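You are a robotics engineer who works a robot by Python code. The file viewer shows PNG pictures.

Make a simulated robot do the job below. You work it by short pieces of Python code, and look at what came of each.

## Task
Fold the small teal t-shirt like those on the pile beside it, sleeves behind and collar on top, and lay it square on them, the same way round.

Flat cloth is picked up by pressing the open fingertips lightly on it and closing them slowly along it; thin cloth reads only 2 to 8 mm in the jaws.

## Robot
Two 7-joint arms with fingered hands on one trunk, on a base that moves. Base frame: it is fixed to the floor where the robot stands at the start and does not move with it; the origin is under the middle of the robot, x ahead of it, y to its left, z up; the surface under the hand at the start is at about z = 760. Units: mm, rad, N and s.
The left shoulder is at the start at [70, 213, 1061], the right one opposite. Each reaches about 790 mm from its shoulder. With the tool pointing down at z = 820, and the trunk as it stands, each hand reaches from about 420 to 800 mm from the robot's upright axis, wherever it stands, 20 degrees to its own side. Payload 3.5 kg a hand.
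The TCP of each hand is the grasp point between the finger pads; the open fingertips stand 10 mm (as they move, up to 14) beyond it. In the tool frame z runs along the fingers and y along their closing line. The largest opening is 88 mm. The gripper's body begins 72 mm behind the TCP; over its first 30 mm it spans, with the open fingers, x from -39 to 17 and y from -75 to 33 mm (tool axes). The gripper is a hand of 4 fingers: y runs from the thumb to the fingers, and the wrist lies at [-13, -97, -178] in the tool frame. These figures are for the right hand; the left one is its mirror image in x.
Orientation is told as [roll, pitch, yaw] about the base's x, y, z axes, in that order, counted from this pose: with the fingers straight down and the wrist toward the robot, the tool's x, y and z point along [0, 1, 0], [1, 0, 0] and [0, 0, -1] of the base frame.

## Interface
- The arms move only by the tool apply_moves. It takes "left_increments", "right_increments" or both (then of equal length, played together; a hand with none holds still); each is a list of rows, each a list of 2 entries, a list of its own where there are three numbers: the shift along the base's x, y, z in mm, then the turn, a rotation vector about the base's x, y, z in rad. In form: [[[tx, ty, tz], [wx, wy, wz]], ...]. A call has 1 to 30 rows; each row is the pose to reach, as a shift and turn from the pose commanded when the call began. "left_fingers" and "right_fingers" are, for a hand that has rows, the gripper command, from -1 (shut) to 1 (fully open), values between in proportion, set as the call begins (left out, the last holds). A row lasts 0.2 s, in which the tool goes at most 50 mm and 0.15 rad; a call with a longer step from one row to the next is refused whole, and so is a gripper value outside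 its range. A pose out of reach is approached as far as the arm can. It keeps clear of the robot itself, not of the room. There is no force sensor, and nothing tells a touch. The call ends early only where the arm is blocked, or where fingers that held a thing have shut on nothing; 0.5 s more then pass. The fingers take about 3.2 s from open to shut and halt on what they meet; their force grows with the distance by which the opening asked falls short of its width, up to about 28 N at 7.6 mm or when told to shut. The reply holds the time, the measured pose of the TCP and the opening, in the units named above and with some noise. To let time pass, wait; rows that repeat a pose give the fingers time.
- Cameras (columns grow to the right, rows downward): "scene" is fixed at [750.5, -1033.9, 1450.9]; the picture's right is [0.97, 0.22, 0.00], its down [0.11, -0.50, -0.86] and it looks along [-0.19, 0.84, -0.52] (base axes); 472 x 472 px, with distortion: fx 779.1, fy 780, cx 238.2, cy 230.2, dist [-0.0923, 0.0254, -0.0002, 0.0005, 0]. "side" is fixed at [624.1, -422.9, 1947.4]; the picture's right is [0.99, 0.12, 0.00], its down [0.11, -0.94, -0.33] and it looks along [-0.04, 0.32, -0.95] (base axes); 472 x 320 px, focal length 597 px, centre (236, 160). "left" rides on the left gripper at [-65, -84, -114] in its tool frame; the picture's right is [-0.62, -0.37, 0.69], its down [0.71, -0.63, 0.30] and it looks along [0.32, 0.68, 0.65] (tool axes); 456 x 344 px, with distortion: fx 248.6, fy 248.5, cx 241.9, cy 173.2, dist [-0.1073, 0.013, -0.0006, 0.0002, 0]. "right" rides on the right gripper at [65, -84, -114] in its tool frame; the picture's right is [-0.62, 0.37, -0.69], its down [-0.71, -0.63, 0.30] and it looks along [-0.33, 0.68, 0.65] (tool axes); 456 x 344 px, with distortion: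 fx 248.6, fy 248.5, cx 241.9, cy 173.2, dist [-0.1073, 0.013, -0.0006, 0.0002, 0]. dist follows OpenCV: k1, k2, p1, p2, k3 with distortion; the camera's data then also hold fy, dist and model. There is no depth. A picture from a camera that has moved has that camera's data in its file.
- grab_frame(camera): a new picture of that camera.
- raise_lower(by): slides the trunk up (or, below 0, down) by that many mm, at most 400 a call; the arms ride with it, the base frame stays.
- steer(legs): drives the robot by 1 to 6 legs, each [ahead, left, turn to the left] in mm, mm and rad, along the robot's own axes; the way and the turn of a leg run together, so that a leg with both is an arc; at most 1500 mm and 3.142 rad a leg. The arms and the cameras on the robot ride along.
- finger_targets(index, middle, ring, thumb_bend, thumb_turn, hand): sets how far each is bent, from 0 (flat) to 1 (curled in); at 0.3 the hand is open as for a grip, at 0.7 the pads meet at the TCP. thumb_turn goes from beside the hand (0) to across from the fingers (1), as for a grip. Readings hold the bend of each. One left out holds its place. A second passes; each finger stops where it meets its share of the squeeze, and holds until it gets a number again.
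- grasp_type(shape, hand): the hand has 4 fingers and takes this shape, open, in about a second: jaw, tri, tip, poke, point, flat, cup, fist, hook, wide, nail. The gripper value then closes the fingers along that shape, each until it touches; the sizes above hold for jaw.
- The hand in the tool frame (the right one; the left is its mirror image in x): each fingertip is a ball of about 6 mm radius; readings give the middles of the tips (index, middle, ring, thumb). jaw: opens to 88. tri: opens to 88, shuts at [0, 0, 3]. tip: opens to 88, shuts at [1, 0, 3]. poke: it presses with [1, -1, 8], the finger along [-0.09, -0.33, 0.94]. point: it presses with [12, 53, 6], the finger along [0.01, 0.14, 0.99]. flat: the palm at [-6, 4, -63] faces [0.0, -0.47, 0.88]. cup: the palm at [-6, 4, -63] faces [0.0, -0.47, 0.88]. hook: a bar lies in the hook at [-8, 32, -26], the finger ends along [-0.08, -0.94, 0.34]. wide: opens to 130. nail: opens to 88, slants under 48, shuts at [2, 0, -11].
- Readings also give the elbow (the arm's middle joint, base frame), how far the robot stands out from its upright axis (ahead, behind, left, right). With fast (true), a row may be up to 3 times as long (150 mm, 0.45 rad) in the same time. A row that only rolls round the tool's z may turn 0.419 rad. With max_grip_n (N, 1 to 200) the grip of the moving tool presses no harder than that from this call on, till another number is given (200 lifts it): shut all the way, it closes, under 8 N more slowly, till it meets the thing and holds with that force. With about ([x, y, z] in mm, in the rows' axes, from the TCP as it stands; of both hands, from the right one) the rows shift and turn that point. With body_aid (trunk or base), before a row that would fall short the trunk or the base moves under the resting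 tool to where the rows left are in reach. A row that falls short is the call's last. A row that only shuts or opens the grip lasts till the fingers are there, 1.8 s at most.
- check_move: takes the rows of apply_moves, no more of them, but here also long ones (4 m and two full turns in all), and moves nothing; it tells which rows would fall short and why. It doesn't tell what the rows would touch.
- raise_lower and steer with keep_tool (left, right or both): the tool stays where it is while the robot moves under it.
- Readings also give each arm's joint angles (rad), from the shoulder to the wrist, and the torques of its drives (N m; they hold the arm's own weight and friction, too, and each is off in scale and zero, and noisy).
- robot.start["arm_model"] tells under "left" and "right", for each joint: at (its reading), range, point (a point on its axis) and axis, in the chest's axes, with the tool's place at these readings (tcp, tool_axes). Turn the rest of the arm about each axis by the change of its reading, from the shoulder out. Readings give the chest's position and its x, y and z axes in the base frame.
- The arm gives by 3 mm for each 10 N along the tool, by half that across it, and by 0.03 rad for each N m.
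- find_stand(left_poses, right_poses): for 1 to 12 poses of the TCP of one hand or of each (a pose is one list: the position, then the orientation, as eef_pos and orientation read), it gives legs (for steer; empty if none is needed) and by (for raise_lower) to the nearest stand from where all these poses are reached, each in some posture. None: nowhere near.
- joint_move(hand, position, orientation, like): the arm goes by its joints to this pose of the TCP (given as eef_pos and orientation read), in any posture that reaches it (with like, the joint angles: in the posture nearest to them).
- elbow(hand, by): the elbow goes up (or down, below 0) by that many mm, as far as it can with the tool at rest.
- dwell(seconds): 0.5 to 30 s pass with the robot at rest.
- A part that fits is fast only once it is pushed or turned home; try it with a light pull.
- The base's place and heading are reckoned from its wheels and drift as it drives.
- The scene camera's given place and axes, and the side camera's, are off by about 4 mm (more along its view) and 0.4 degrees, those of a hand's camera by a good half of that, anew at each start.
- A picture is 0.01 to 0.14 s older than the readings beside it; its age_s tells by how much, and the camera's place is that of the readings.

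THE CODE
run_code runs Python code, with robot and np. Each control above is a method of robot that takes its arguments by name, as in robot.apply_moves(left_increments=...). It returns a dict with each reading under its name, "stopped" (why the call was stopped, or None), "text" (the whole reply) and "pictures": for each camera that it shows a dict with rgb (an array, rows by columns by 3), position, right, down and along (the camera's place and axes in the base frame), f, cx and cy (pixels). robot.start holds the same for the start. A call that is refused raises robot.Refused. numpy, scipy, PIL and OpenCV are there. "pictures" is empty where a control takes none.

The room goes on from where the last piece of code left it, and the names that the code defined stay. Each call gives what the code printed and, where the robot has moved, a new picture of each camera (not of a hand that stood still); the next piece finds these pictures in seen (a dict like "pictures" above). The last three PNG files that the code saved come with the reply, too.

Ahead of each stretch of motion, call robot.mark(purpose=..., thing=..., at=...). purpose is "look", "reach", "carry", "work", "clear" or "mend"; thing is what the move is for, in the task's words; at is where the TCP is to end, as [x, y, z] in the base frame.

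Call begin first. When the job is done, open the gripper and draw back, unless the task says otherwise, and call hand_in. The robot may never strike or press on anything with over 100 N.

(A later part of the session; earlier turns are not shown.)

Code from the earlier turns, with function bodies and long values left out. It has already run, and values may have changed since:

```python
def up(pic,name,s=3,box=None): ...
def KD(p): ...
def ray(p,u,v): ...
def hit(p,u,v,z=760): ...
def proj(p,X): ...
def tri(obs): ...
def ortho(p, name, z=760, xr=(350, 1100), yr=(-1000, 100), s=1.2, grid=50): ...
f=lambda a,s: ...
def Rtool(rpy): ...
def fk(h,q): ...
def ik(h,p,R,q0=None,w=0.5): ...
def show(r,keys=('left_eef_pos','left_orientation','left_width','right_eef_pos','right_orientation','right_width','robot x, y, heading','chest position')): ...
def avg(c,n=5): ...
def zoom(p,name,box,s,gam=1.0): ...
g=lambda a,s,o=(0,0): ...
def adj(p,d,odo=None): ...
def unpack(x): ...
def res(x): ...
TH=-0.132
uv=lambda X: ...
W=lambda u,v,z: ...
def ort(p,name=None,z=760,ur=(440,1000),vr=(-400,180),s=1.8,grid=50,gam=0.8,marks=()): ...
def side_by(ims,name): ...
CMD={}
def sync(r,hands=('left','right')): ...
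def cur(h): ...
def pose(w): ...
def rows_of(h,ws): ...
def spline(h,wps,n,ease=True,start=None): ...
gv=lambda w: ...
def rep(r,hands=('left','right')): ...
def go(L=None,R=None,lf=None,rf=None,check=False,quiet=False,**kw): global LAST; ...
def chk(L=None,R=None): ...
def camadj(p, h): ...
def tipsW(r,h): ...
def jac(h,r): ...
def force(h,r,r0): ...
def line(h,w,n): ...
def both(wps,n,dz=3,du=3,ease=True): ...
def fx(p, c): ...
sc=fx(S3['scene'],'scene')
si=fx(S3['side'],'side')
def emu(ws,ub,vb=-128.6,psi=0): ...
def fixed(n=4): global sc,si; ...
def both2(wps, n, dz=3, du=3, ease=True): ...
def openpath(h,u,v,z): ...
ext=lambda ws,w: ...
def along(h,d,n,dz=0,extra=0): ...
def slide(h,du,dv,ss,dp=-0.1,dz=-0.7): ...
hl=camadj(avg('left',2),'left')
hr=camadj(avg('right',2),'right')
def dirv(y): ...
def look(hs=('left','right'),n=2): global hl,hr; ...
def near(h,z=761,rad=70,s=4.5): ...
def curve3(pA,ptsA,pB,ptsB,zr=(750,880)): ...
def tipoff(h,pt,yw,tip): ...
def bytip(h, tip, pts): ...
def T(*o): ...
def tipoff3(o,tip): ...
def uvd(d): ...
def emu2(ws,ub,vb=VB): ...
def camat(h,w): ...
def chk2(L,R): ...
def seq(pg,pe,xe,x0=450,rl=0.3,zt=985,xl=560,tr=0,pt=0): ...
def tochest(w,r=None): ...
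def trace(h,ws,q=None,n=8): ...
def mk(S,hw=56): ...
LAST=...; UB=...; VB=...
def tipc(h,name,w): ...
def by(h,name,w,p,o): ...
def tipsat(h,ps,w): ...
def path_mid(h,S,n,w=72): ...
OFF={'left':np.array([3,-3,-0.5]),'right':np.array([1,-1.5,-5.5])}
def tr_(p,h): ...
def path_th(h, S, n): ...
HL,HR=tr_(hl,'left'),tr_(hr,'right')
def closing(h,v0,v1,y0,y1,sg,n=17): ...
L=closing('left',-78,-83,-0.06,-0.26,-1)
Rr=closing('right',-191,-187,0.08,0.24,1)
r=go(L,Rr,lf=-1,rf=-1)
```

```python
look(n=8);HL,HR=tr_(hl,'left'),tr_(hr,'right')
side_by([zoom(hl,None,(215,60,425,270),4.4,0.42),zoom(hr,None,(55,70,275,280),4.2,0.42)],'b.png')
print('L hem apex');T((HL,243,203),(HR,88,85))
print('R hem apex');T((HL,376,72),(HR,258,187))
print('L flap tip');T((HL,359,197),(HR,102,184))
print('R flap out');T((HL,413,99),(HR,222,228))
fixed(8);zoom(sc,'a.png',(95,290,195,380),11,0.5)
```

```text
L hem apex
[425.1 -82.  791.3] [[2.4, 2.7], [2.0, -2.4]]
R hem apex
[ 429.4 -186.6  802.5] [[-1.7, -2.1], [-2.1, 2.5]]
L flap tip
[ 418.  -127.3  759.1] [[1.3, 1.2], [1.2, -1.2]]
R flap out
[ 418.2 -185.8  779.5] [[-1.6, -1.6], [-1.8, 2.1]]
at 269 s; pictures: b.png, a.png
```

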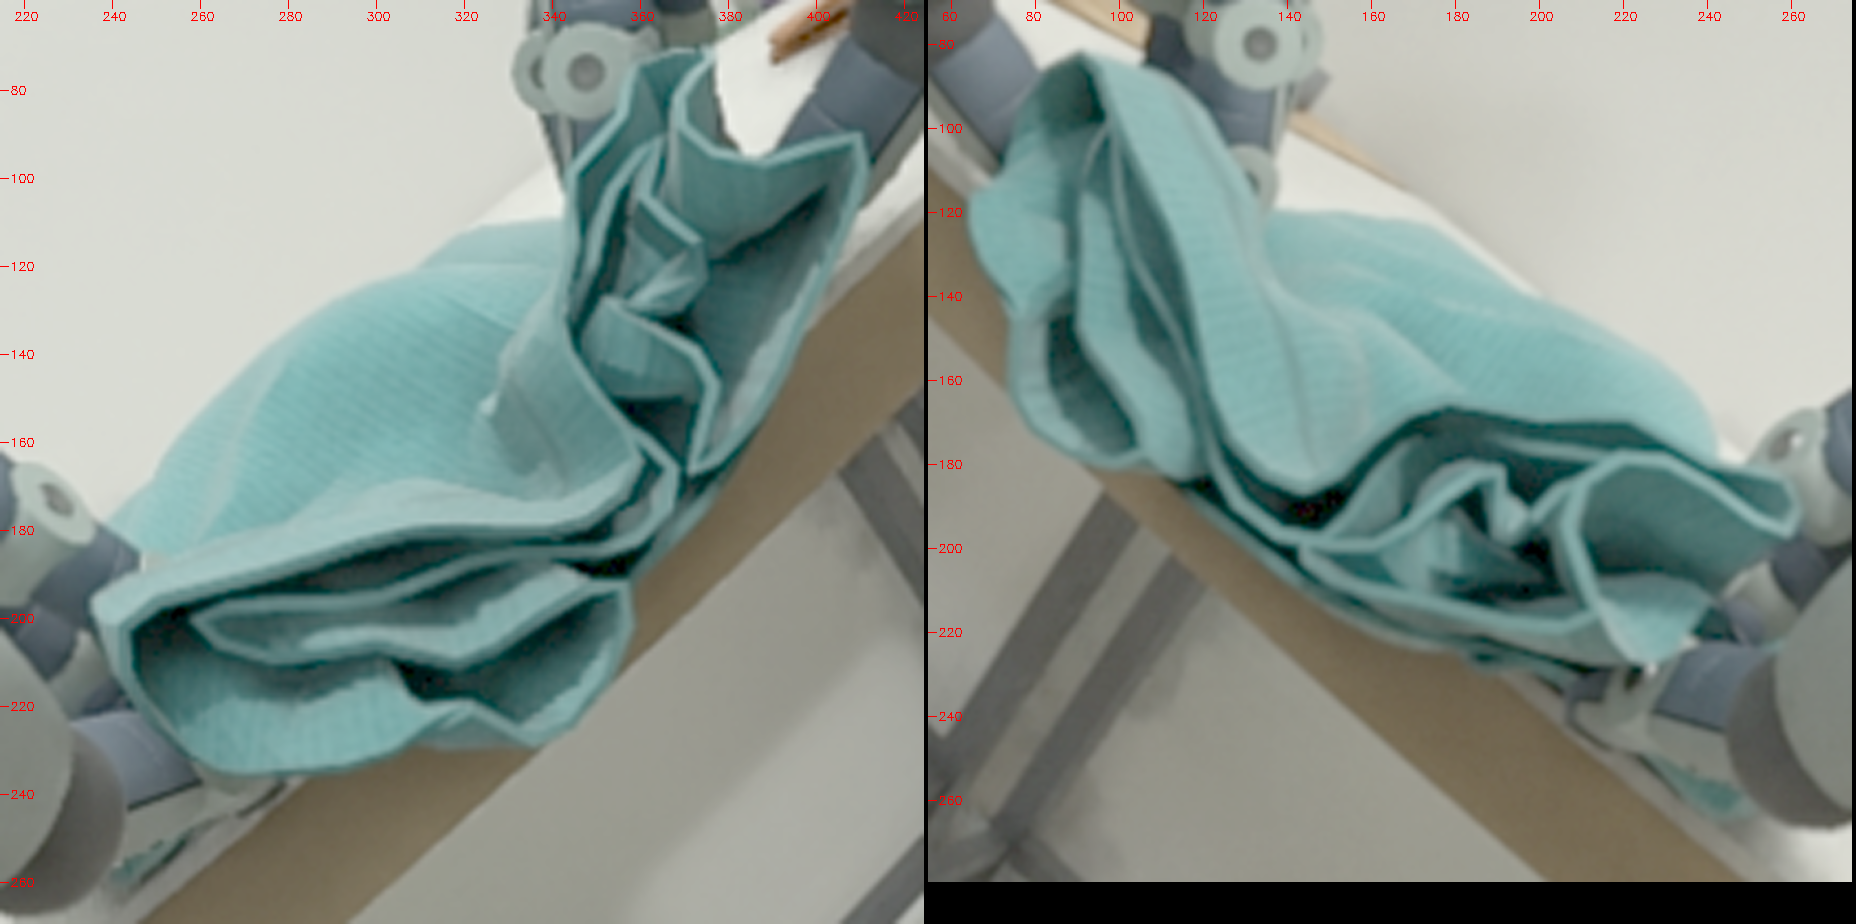

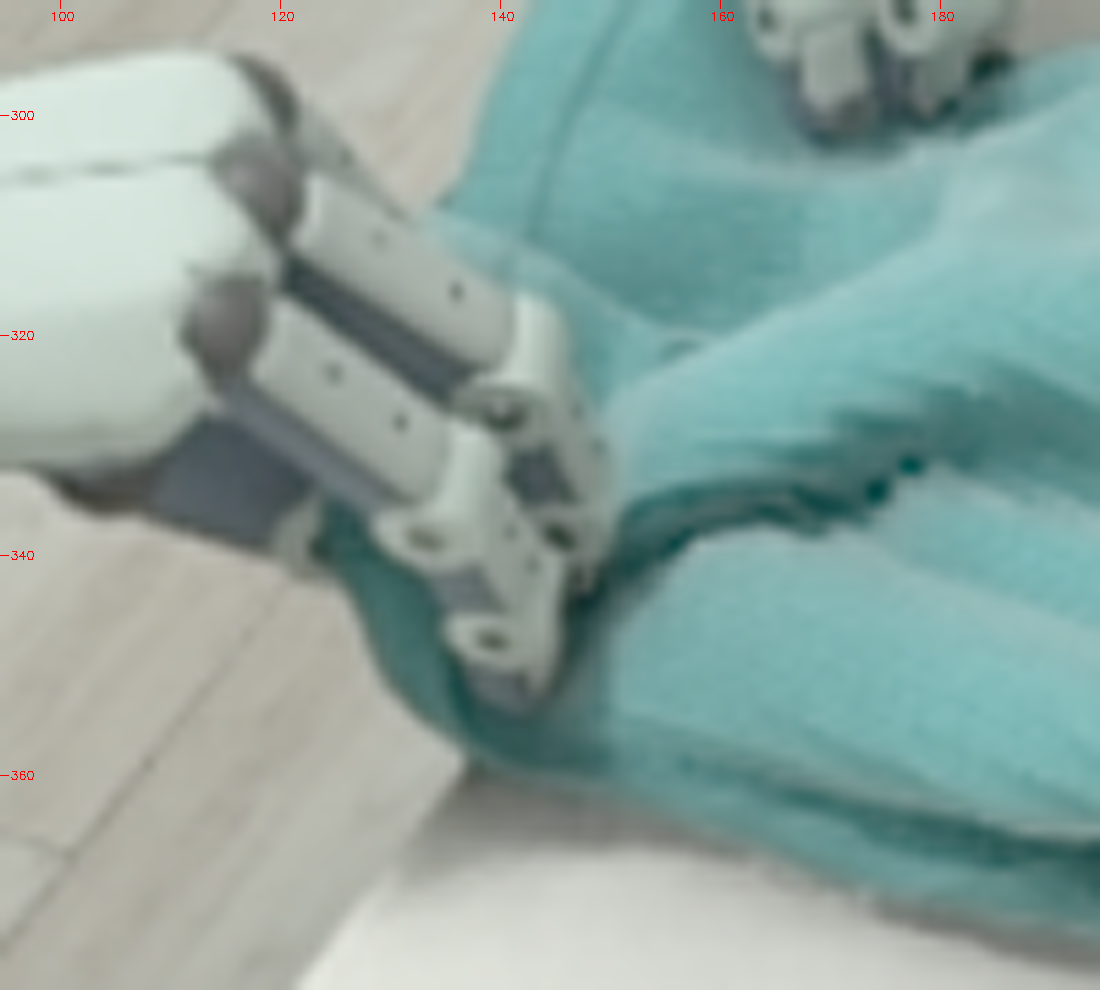

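```python
print(cur('left').round(2),cur('right').round(2))
L=spline('left',[[466,-77,815,-0.31,-0.62,-0.18],[476,-73,875,-0.36,-0.35,-0.07],[472,-72,935,-0.38,-0.1,-0.01]],14)
Rr=spline('right',[[468,-189,820,0.32,-0.62,0.17],[478,-192,880,0.36,-0.35,0.07],[474,-193,940,0.38,-0.1,0.01]],14)
for xh,xe in((440,565),(420,545)):
  for pe in (0.7,0.85):
    tl,tr=mk([(500,962,0,0.38),(xh,965,0,0.38),(xh,935,0.1,0.38),(xh+50,915,pe*.45,0.38),(xe-25,865,pe*.8,0.38),(xe,815,pe,0.38),(xe+55,835,pe,0.38),(xe+55,900,pe*.6,0.3)],60)
    print(xh,xe,pe,chk2(list(L)+tl,list(Rr)+tr))
trace('left',[L[4],L[8],L[-1]]+tl)
```

```text
[459.67 -81.74 772.28  -0.28  -0.72  -0.26] [ 461.69 -185.48  777.28    0.28   -0.72    0.24]
440 565 0.7 every row is in reach
440 565 0.85 left hand would fall short: row 21 (row 21: the arm is stretched; short by 23.0 mm and 0.0 rad; another posture of the arm reaches the last pose; with body_aid the robot looks for a place from which the rows are in reach)
right hand would fall short: row 21, 22 (row 21: the arm is stretched; short by 28.0 mm and 0.0 rad; another posture of the arm reaches the last pose; with body_aid the robot looks for a place from which the rows are in reach)
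420 545 0.7 every row is in reach
420 545 0.85 right hand would fall short: row 21 (row 21: the arm is stretched; short by 6.0 mm and 0.0 rad; another posture of the arm reaches the last pose; with body_aid the robot looks for a place from which the rows are in reach)
[551.01  60.96 832.04  -0.32  -0.56  -0.15] [ 1.57  0.77  1.03  2.02 -0.25  0.8  -1.26] 0.0 elbow [297. 400. -14.]
[557.69  63.76 883.09  -0.36  -0.32  -0.06] [ 1.8   0.72  1.24  2.    0.57  0.64 -0.55] 0.0 elbow [302. 388.  46.]
[553.74  64.55 935.    -0.38  -0.1   -0.01] [ 1.96  0.65  1.34  1.88  0.91  0.3  -0.26] 0.0 elbow [303. 368.  92.]
[500.    60.   962.    -0.38   0.     0.  ] [ 2.08  0.65  1.4   2.01  1.08  0.17 -0.05] 0.0 elbow [290. 370. 118.]
[420.    60.   965.    -0.38   0.     0.  ] [2.18 0.7  1.45 2.35 1.19 0.17 0.26] 0.0 elbow [270. 380. 138.]
[420.    60.   935.    -0.38   0.1    0.  ] [2.1  0.69 1.42 2.3  1.15 0.15 0.22] 0.0 elbow [281. 380. 122.]
[470.    60.   915.    -0.38   0.38   0.  ] [ 2.01  0.59  1.36  1.85  1.12 -0.16 -0.05] 0.0 elbow [306. 354. 105.]
[520.    60.   865.    -0.38   0.68   0.  ] [ 1.88  0.32  1.2   1.23  1.15 -0.54 -0.34] 0.0 elbow [345. 281.  78.]
[545.    60.   815.    -0.38   0.85   0.  ] [ 1.75  0.01  0.82  0.67  1.05 -1.01 -0.47] 0.1 elbow [361. 194.  33.]
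[600.    60.   835.    -0.38   0.85   0.  ] [ 1.59 -0.1   0.32  0.2   0.02 -1.51  0.36] 3.6 elbow [361. 175. -22.]
[600.    60.   900.    -0.3    0.51   0.  ] [ 1.74 -0.25  0.72  0.06  1.35 -1.07 -0.92] 0.2 elbow [348. 123.  27.]
at 273 s; pictures: scene, side
```

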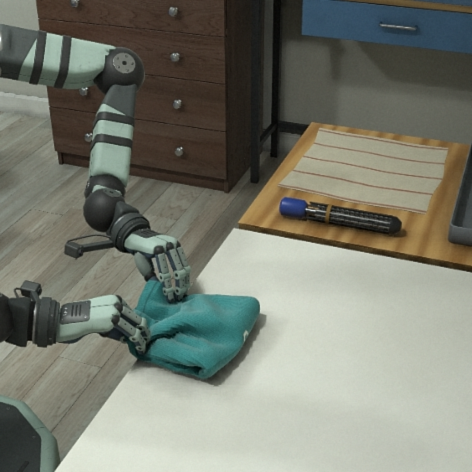

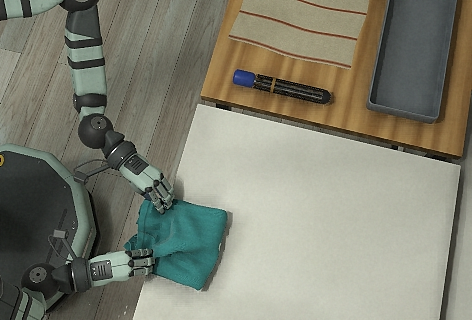

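```python
robot.mark(purpose="carry",thing="folded teal t-shirt",at=W(635,-460,815).tolist())
r=go(L,Rr)
print(np.round(r['left_joint angles'],2),np.round(r['right_joint angles'],2))
fixed(4);look(n=4)
side_by([zoom(hl,None,(0,0,456,344),1.9,0.6),zoom(hr,None,(0,0,456,344),1.9,0.6)],'b.png')
side_by([zoom(sc,None,(60,170,260,390),4.3,0.6),zoom(si,None,(90,160,250,320),5.5,0.7)],'c.png')
```

```text
t 276.4 stopped: None chest z 1060.2
  left meas [469.  -71.6 936. ] [-0.375 -0.105 -0.016] err [-3.   0.4  1. ] w 0.0 tq [13.63, -0.19, 5.14, -2.59, -0.65, 0.67, -0.06] 
     tips [[-5.0, 1.8, 3.0], [10.0, 1.7, 5.4], [23.5, -0.4, -0.1], [0.2, -11.8, 3.5]] bend [0.7, 0.71, 0.72, 0.66, 1.0]
  right meas [ 472.  -191.7  940.8] [ 0.377 -0.104  0.006] err [-2.   1.3  0.8] w 0.0 tq [11.58, 0.52, 1.33, -4.44, -0.11, 0.55, -0.09] 
     tips [[5.9, 3.1, 4.0], [-8.8, 2.8, 4.0], [-24.0, -0.2, 0.5], [-2.6, -10.4, 3.3]] bend [0.69, 0.71, 0.71, 0.68, 1.0]
[ 2.    0.65  1.31  1.91  0.91  0.3  -0.24] [2.56 0.15 0.39 1.94 0.11 0.13 0.19]
at 276 s; pictures: scene, right, left, side, b.png, c.png
```

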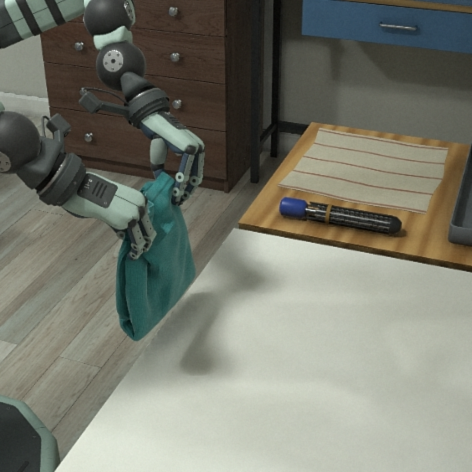

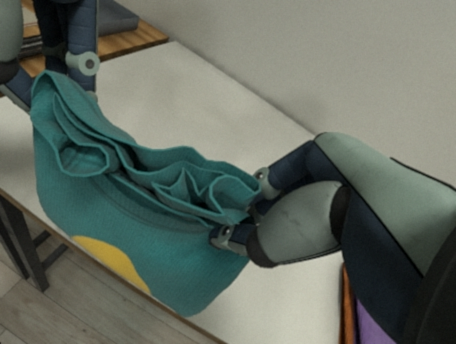

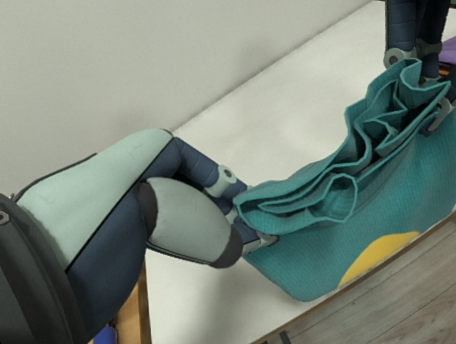

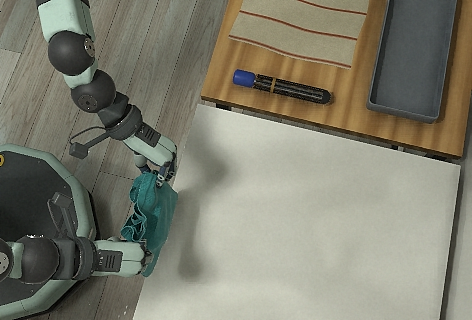

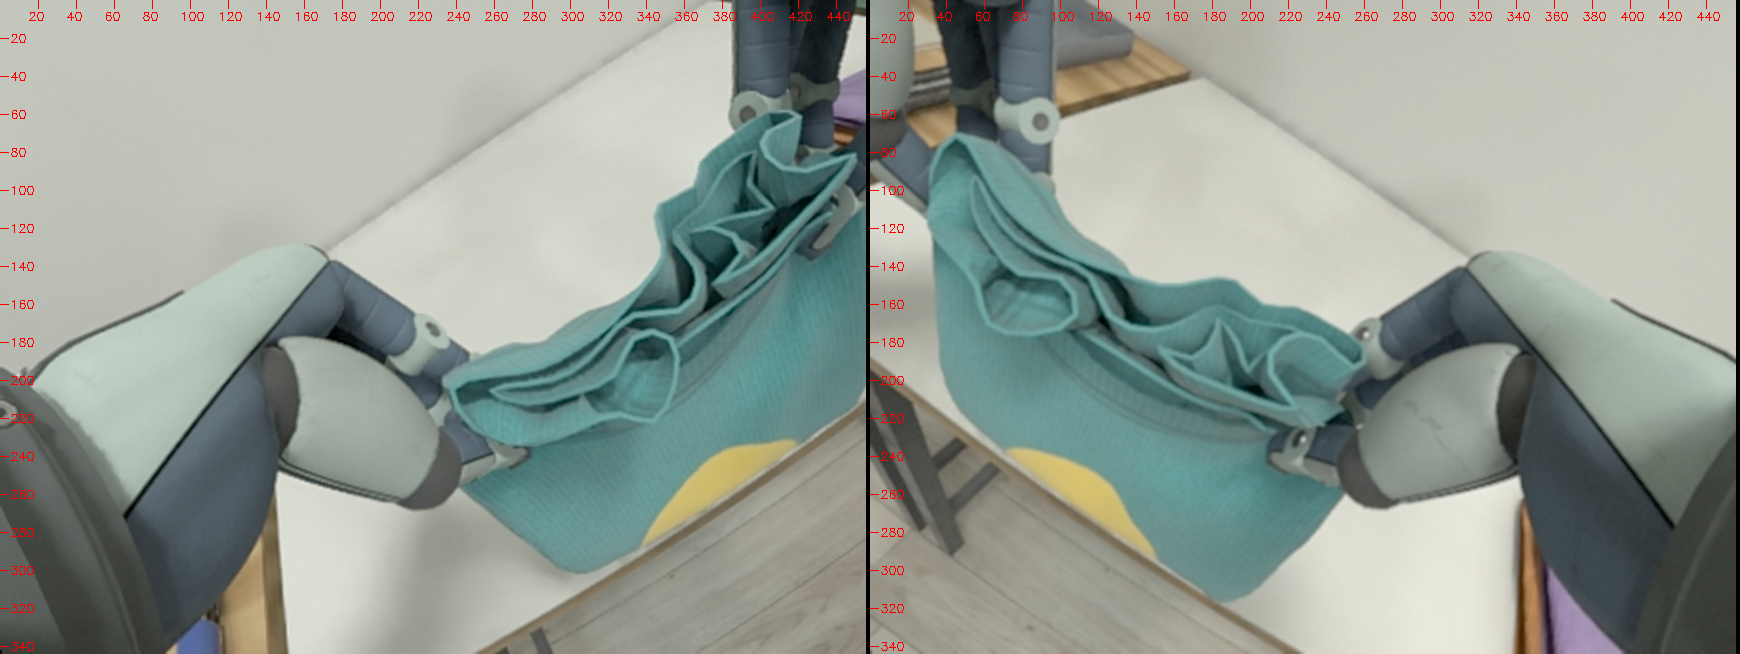

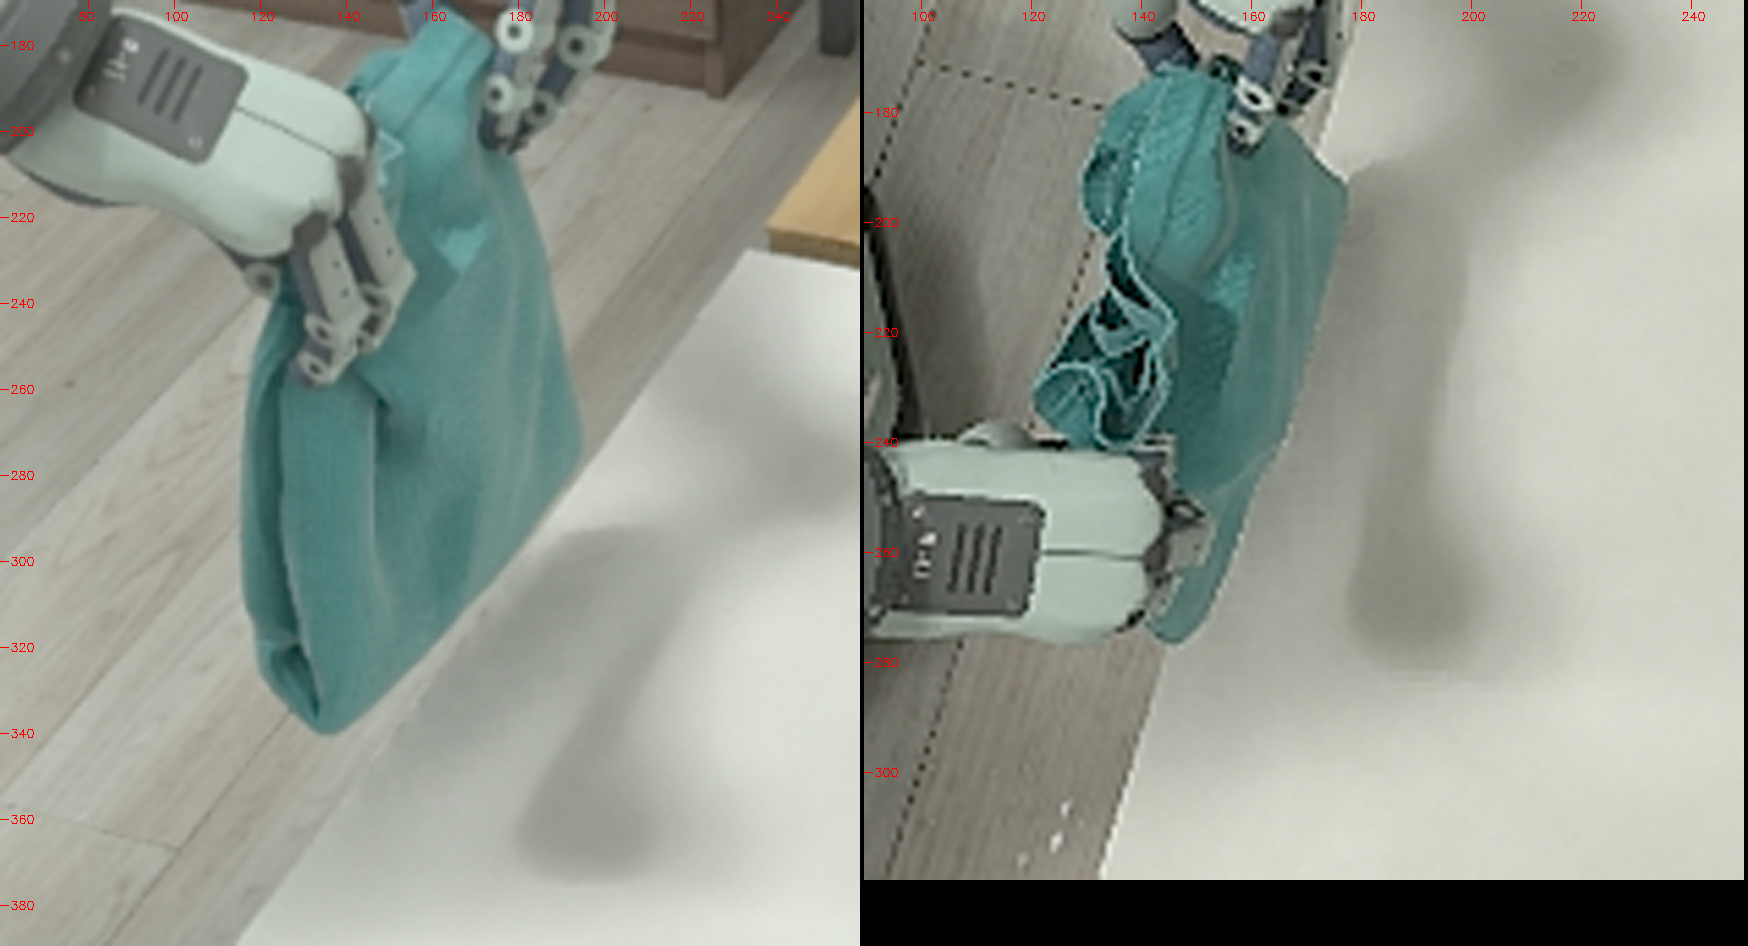

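```python
look(n=8);HL,HR=tr_(hl,'left'),tr_(hr,'right')
zoom(hl,'a.png',(225,50,456,310),5,0.5);zoom(hr,'b.png',(15,55,285,320),5,0.5)
print('R bottom');T((sc,136,340),(si,147,276))
T((sc,136,340),(HR,195,315))
print('L bottom');T((sc,195,275),(si,177,196))
```

```text
R bottom
[ 475.4 -224.8  805.6] [[0.5, -0.0], [-0.3, 0.1]]
[ 465.4 -223.1  798.9] [[-5.4, 1.5], [-0.7, -7.9]]
L bottom
[488.  -59.3 805.6] [[-0.2, -0.1], [0.2, -0.0]]
at 276 s; pictures: a.png, b.png
```

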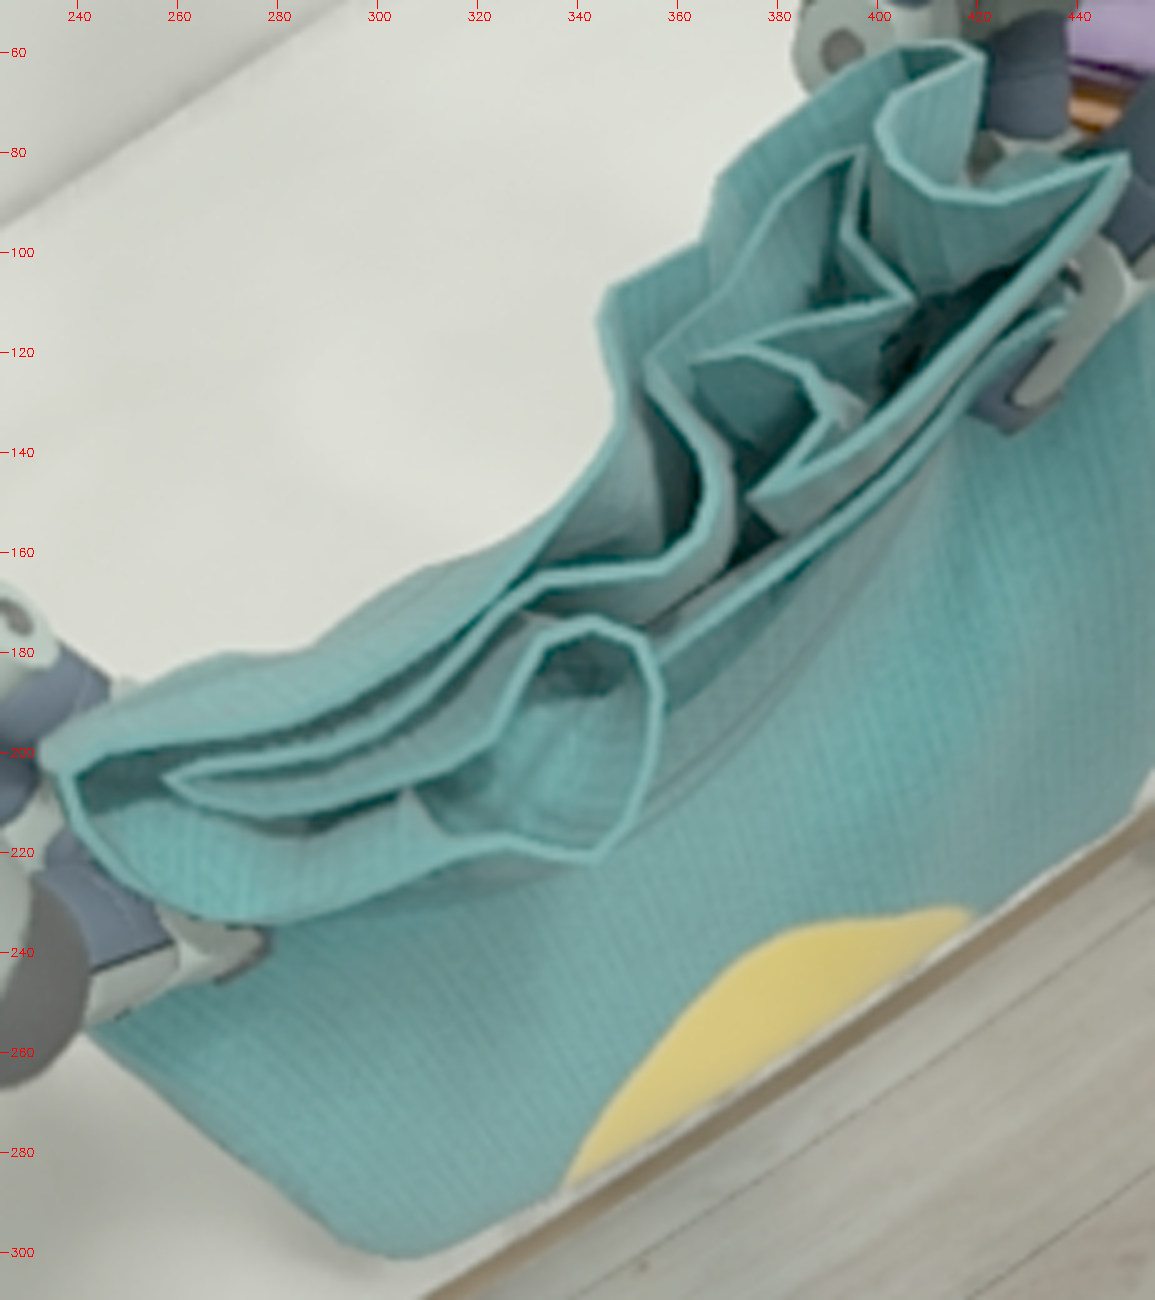

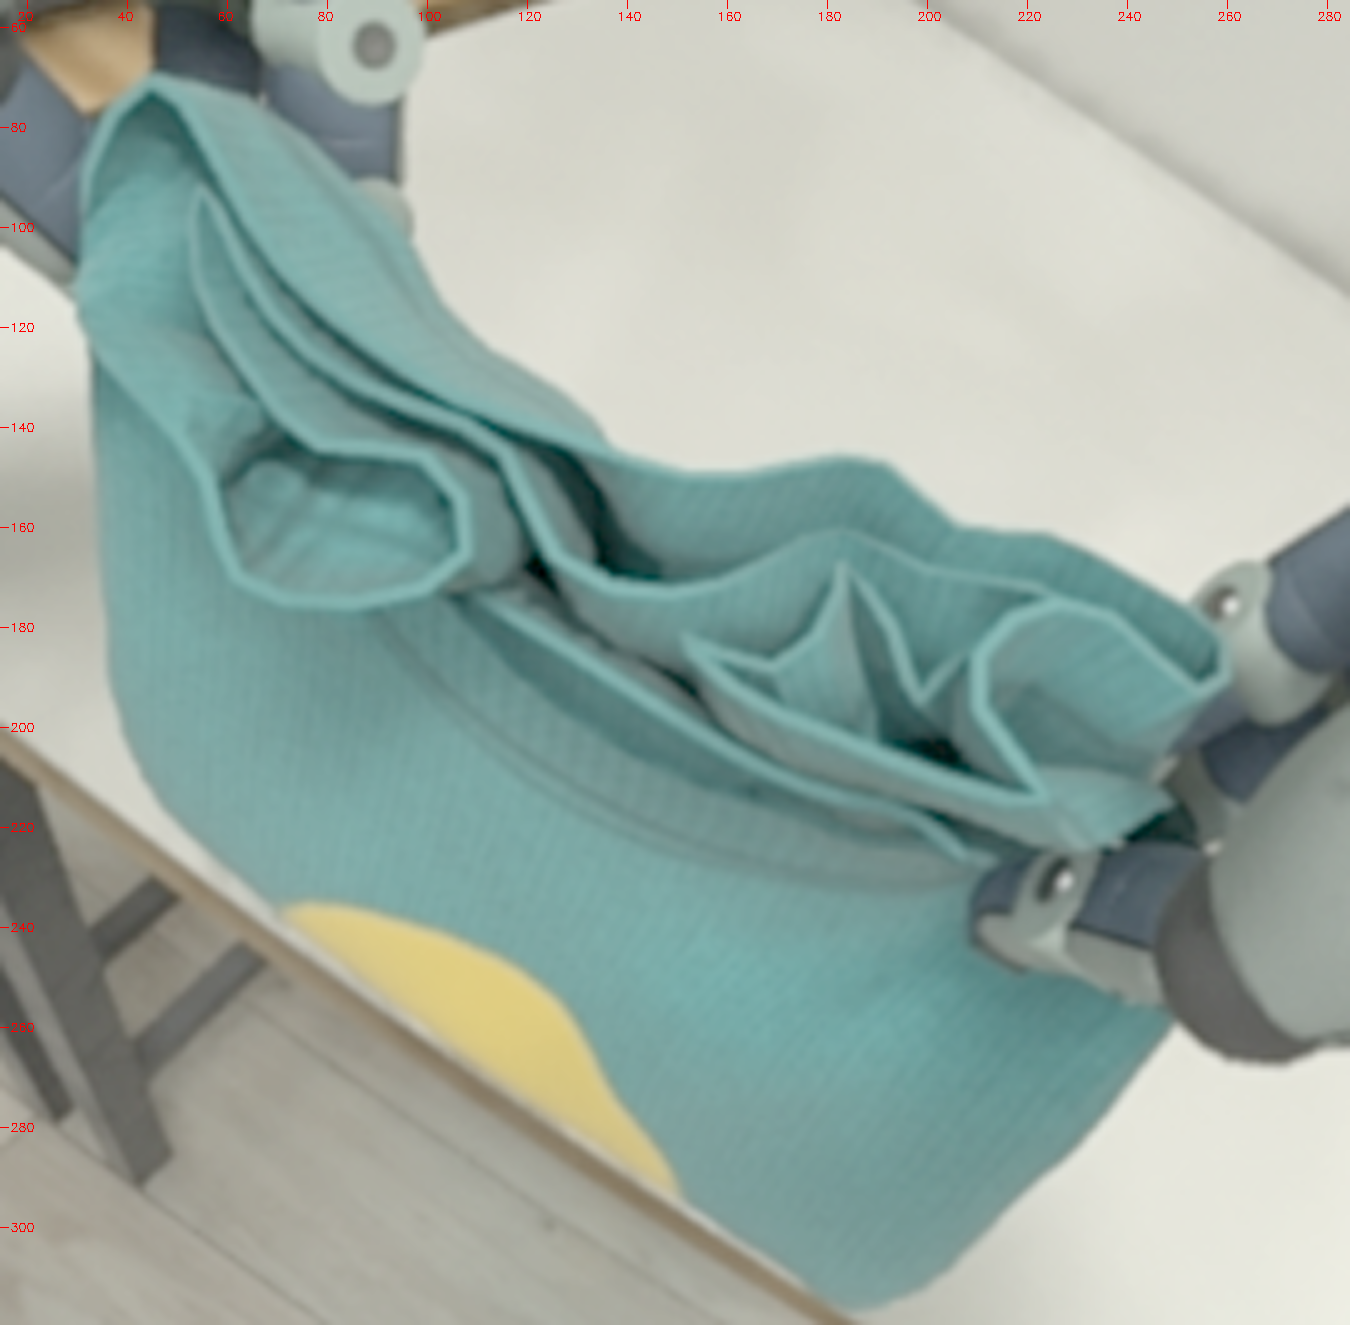

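```python
nl_L=[(357,180),(370,170),(385,159),(400,147),(412,135),(420,124),(430,116),(438,111)]
nl_R=[(105,174),(125,184),(145,197),(165,208),(180,215),(195,217),(205,224),(212,227)]
print(curve3(HL,nl_L,HR,nl_R,zr=(880,1000)).round(1))
print('hem');print(curve3(HL,[(240,203),(280,197),(320,172),(348,130),(346,110),(418,59)],HR,[(45,72),(70,112),(100,135),(135,145),(160,150),(185,146),(205,160),(225,162),(259,185)],zr=(900,1010)).round(1))
print((tipsW(LAST,'left')+OFF['left']).round(1),(tipsW(LAST,'right')+OFF['right']).round(1))
side_by([zoom(hl,None,(390,70,456,160),10,0.45),zoom(hr,None,(180,190,270,270),10,0.45)],'b.png')
```

```text
[[ 490.1 -155.1  881.5    0. ]
 [ 478.2 -160.3  900.5    0.1]
 [ 463.7 -162.5  922.5    0.1]
 [ 455.8 -167.1  935.5    0.1]
 [ 450.7 -170.7  945.5    0.2]
 [ 457.8 -184.2  939.5    0. ]
 [ 451.7 -184.5  948.5    0.1]
 [ 445.2 -182.   957.     0.1]]
hem
[[ 454.2  -76.8  973.     3.5]
 [ 497.4  -95.3  909.5    0.1]
 [ 434.7 -110.6  983.     0.3]
 [ 463.3 -141.9  963.5    0.1]
 [ 495.7 -162.6  946.5    0.1]
 [ 444.8 -168.6  993.     0.2]]
[[473.8 -80.4 934.7]
 [474.7 -67.3 927. ]
 [472.8 -52.7 927. ]
 [460.6 -75.5 931. ]] [[ 476.2 -186.3  934.1]
 [ 476.6 -199.9  928.7]
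 [ 473.9 -215.4  926. ]
 [ 463.1 -194.5  930.2]]
at 276 s; pictures: b.png
```

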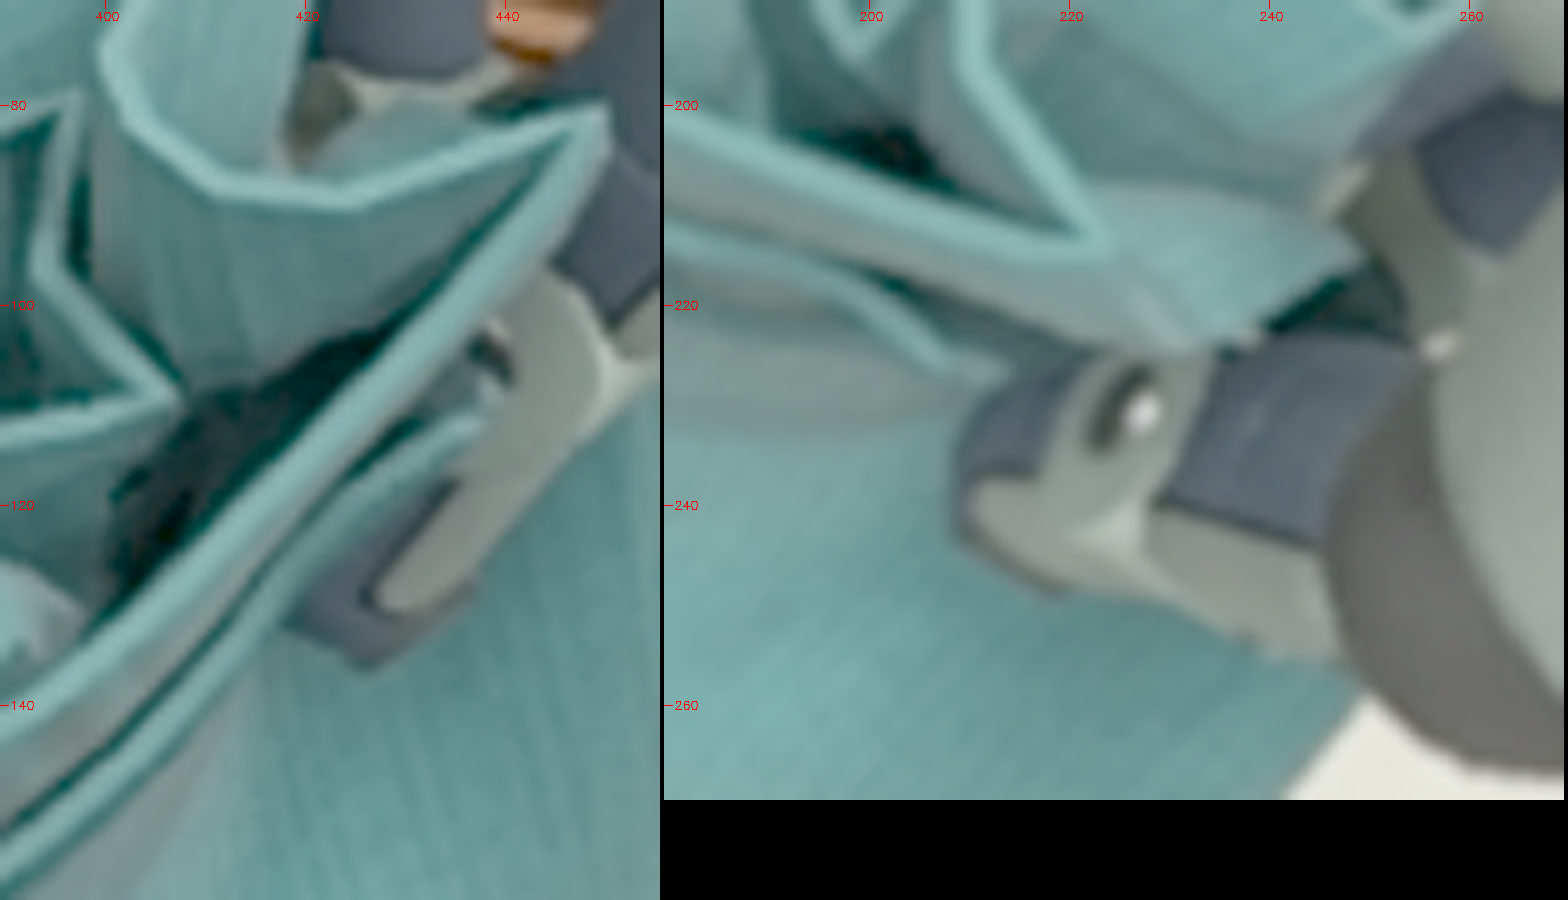

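```python
L=spline('left',[[420,-72,960,-0.38,0.03,0],[UB+415,-72,968,-0.38,0.15,0]],10)
Rr=spline('right',[[422,-193,965,0.38,0.03,0],[UB+417,-193,973,0.38,0.15,0]],10)
tl,tr=mk([(410,930,0.15,0.38),(440,912,0.3,0.38),(475,890,0.45,0.38),(508,858,0.6,0.38),(544,812,0.72,0.38),(605,825,0.7,0.38),(600,900,0.4,0.3)],60)
t=chk2(list(L)+tl,list(Rr)+tr);print(t)
def ride(legs):
    global LAST,UB,VB
    c0={h:CMD[h] for h in CMD};rb=LAST
    r=robot.steer(legs=legs);LAST=r
    print(r['stopped'],r['text'][-300:] if r['stopped'] else '')
    A0=np.array(rb['chest axes']).T;A1=np.array(r['chest axes']).T;D=A1@A0.T
    for h in c0: CMD[h]=(np.array(r['chest position'])+D@(c0[h][0]-np.array(rb['chest position'])),D@c0[h][1])
    c=uv(np.array(r['chest position']));UB,VB=c[:2];print(c.round(1),np.arctan2(*np.array(r['chest axes'])[0][1::-1])-TH)
    rep(r,['left','right']);print(cur('left').round(2),cur('right').round(2));return r
if 'every row' in t:
    r=go(L,Rr,quiet=True)
    r=ride([[153,-425,0.065]])
    look(n=4)
    side_by([zoom(hl,None,(0,0,456,344),1.9,0.7),zoom(hr,None,(0,0,456,344),1.9,0.7)],'b.png')
    side_by([ort(hl,z=786.5,ur=(430,760),vr=(-680,-370),s=2.6,grid=25),ort(hr,z=791.5,ur=(430,760),vr=(-680,-370),s=2.6,grid=25)],'a.png')
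```

```text
every row is in reach
None 
[  82.5 -556.8 1060.1] 0.05592605236722882
t 282.0 stopped: None chest z 1060.1
  left meas [ 492.  -468.6  969.1] [-0.375  0.141  0.052] err [-2.8  0.4  1.4] w 0.0 tq [10.45, -1.26, 4.12, -3.53, -0.24, 0.43, -0.05] 
     tips [[-5.0, 0.4, 2.7], [10.0, 1.7, 5.4], [23.5, -0.4, -0.1], [0.8, -11.7, 2.4]] bend [0.71, 0.71, 0.72, 0.66, 1.0]
  right meas [ 501.3 -588.4  974.1] [0.38  0.143 0.053] err [-2.2  1.3  1.4] w 0.0 tq [7.69, 0.76, 1.32, -4.49, 0.01, 0.32, -0.07] 
     tips [[5.9, 3.1, 4.0], [-8.8, 2.8, 4.0], [-24.0, -0.2, 0.5], [-2.6, -10.4, 3.3]] bend [0.7, 0.71, 0.71, 0.68, 1.0]
[ 494.73 -469.    967.7    -0.38    0.15    0.06] [ 503.53 -589.71  972.65    0.38    0.15    0.06]
at 282 s; pictures: scene, right, left, side, b.png, a.png
```

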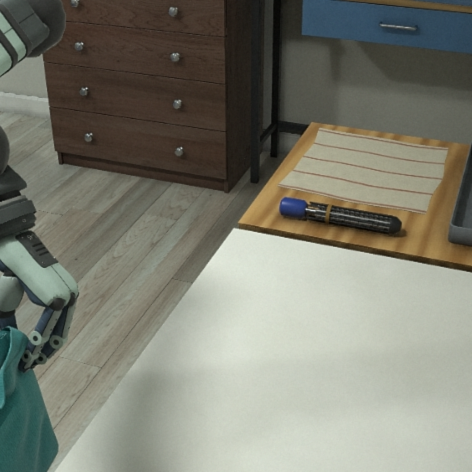

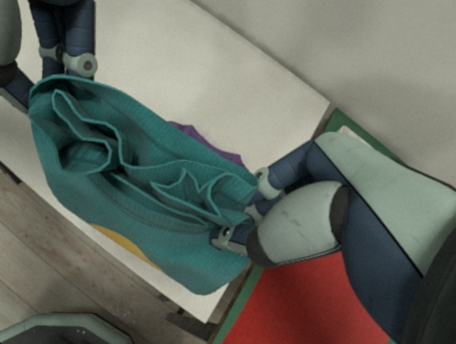

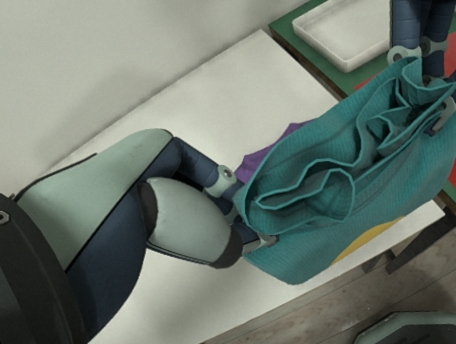

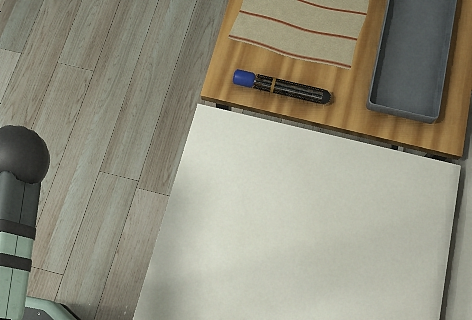

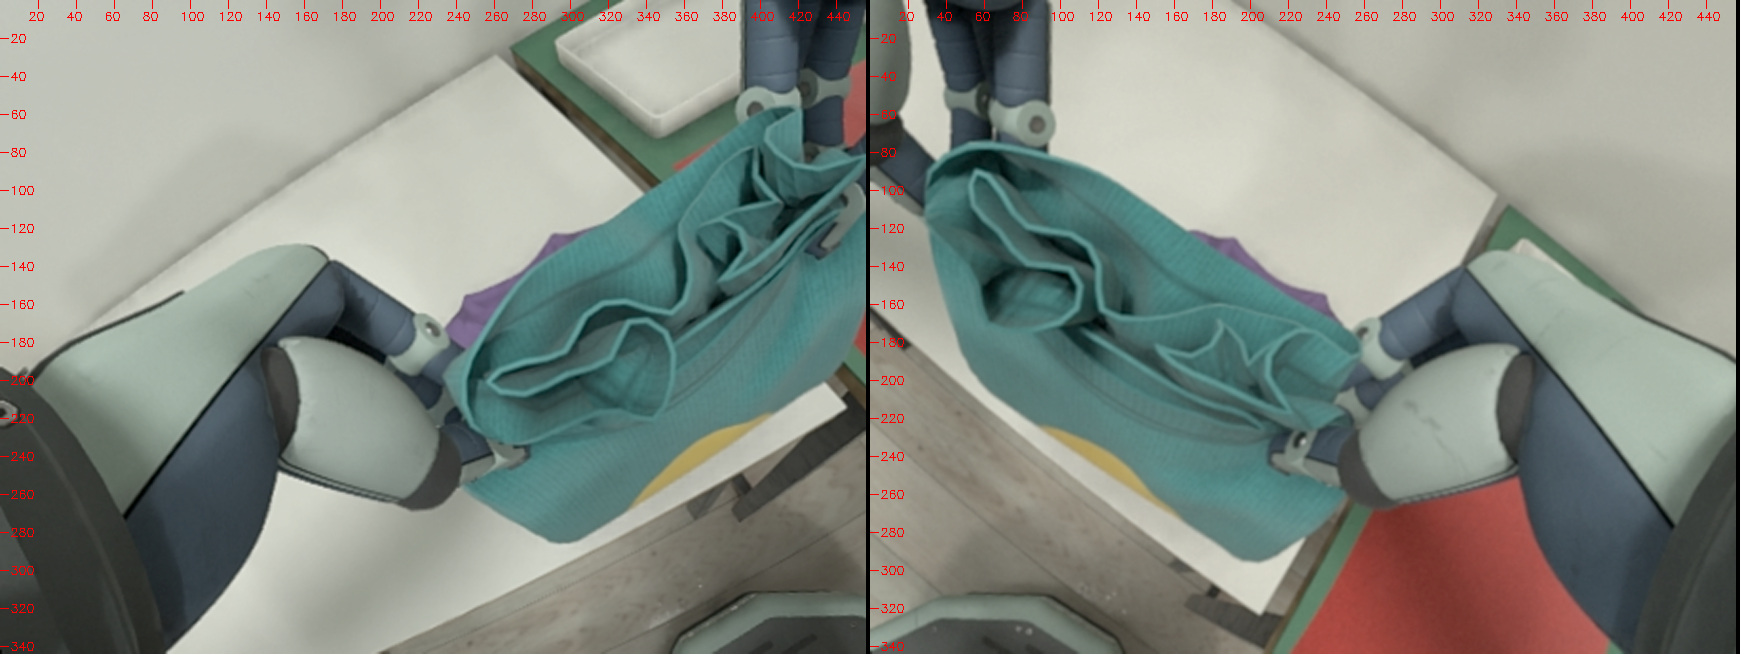

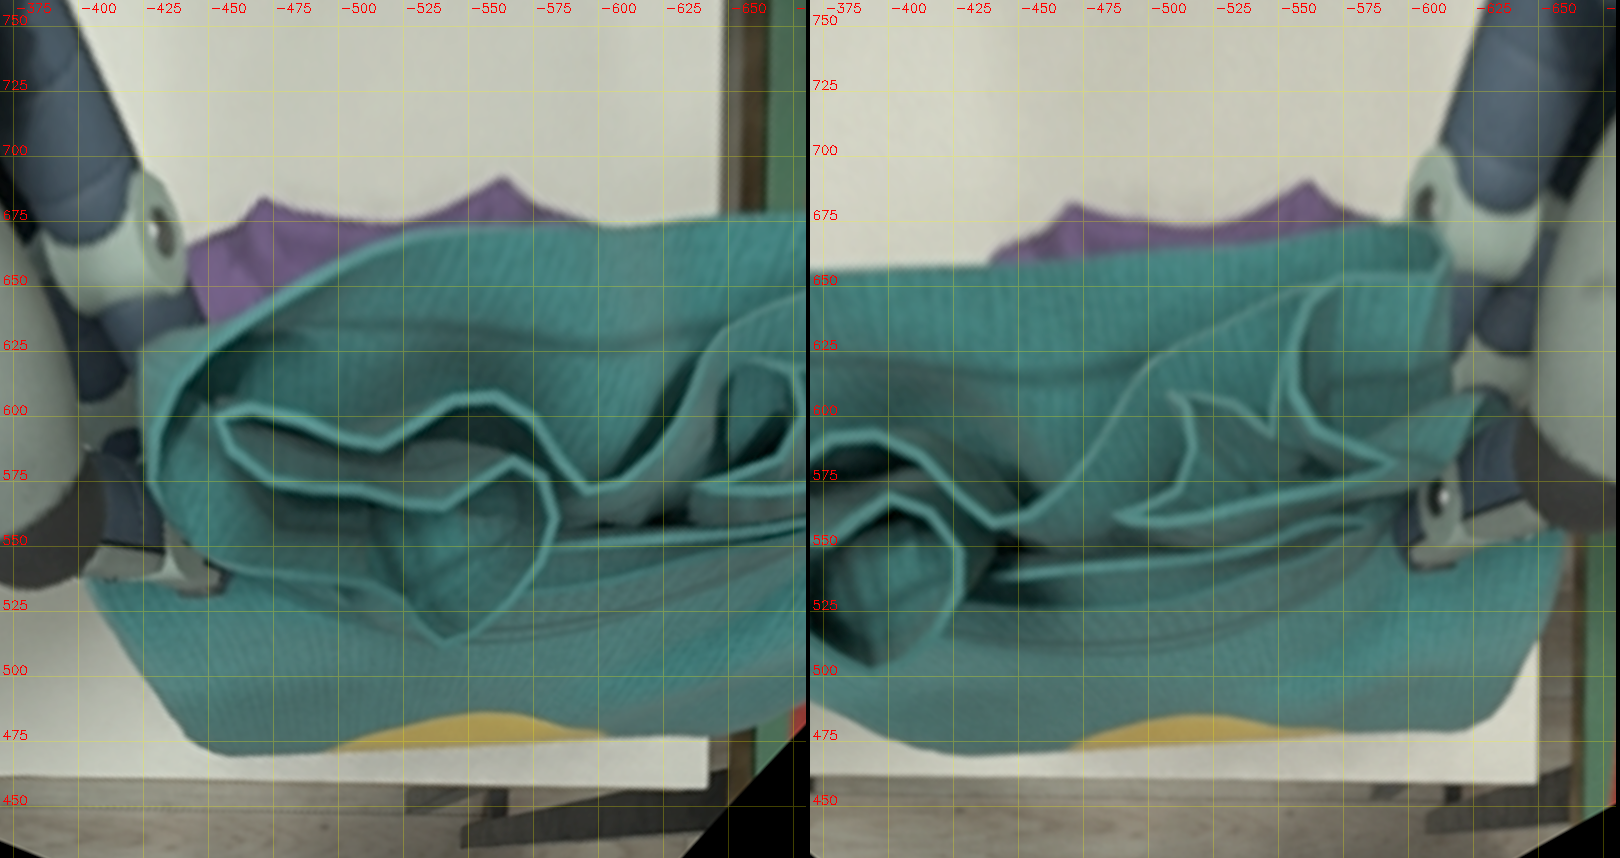

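```python
PS=0.068
def pair(uc,vc,z,p,hw=60.3,rl=0.38):
    e=np.array([-np.sin(PS),np.cos(PS)])*hw
    return [uc+e[0]+0.5,vc+e[1]-0.8,z-0.8,-rl,p,PS],[uc-e[0]+3,vc-e[1]-0.8,z+4.2,rl,p,PS]
def both3(S,n,**k):
    P_=[pair(*s) for s in S];return spline('left',[p[0] for p in P_],n,**k),spline('right',[p[1] for p in P_],n,**k)
robot.mark(purpose="carry",thing="folded teal t-shirt",at=W(625,-463,805).tolist())
L,Rr=both3([(521,-525,940,0.35),(542,-523,916,0.48),(572,-523,896,0.6)],13)
P_=[pair(*s) for s in[(600,-523,870,0.68),(620,-523,838,0.72),(629,-523,805,0.72),(650,-522,822,0.68),(700,-519,818,0.5),(700,-519,880,0.3)]]
print(chk2(list(L)+[p[0] for p in P_],list(Rr)+[p[1] for p in P_]))
r=go(L,Rr)
look(n=4)
side_by([zoom(hl,None,(0,0,456,344),1.9,0.7),zoom(hr,None,(0,0,456,344),1.9,0.7)],'b.png')
side_by([ort(hl,z=786.5,ur=(430,760),vr=(-680,-370),s=2.6,grid=25),ort(hr,z=791.5,ur=(430,760),vr=(-680,-370),s=2.6,grid=25)],'a.png')
```

```text
every row is in reach
t 285.1 stopped: None chest z 1060.4
  left meas [ 565.7 -462.9  896.8] [-0.381  0.59   0.059] err [-2.7  0.8  1.6] w 0.0 tq [15.01, 0.72, 5.11, -2.16, -0.5, 0.19, 0.01] 
     tips [[-5.0, 0.4, 2.7], [10.0, 1.7, 5.4], [23.5, -0.4, -0.1], [0.8, -11.7, 2.4]] bend [0.71, 0.71, 0.72, 0.66, 1.0]
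  right meas [ 576.7 -582.1  901.2] [0.377 0.59  0.068] err [-2.4  1.9  1. ] w 0.0 tq [13.49, 1.05, 2.0, -4.31, -0.15, 0.1, -0.05] 
     tips [[5.5, 1.2, 2.4], [-8.8, 2.8, 4.0], [-24.0, -0.2, 0.5], [-3.5, -10.9, 3.2]] bend [0.7, 0.71, 0.71, 0.68, 1.0]
at 285 s; pictures: scene, right, left, side, b.png, a.png
```

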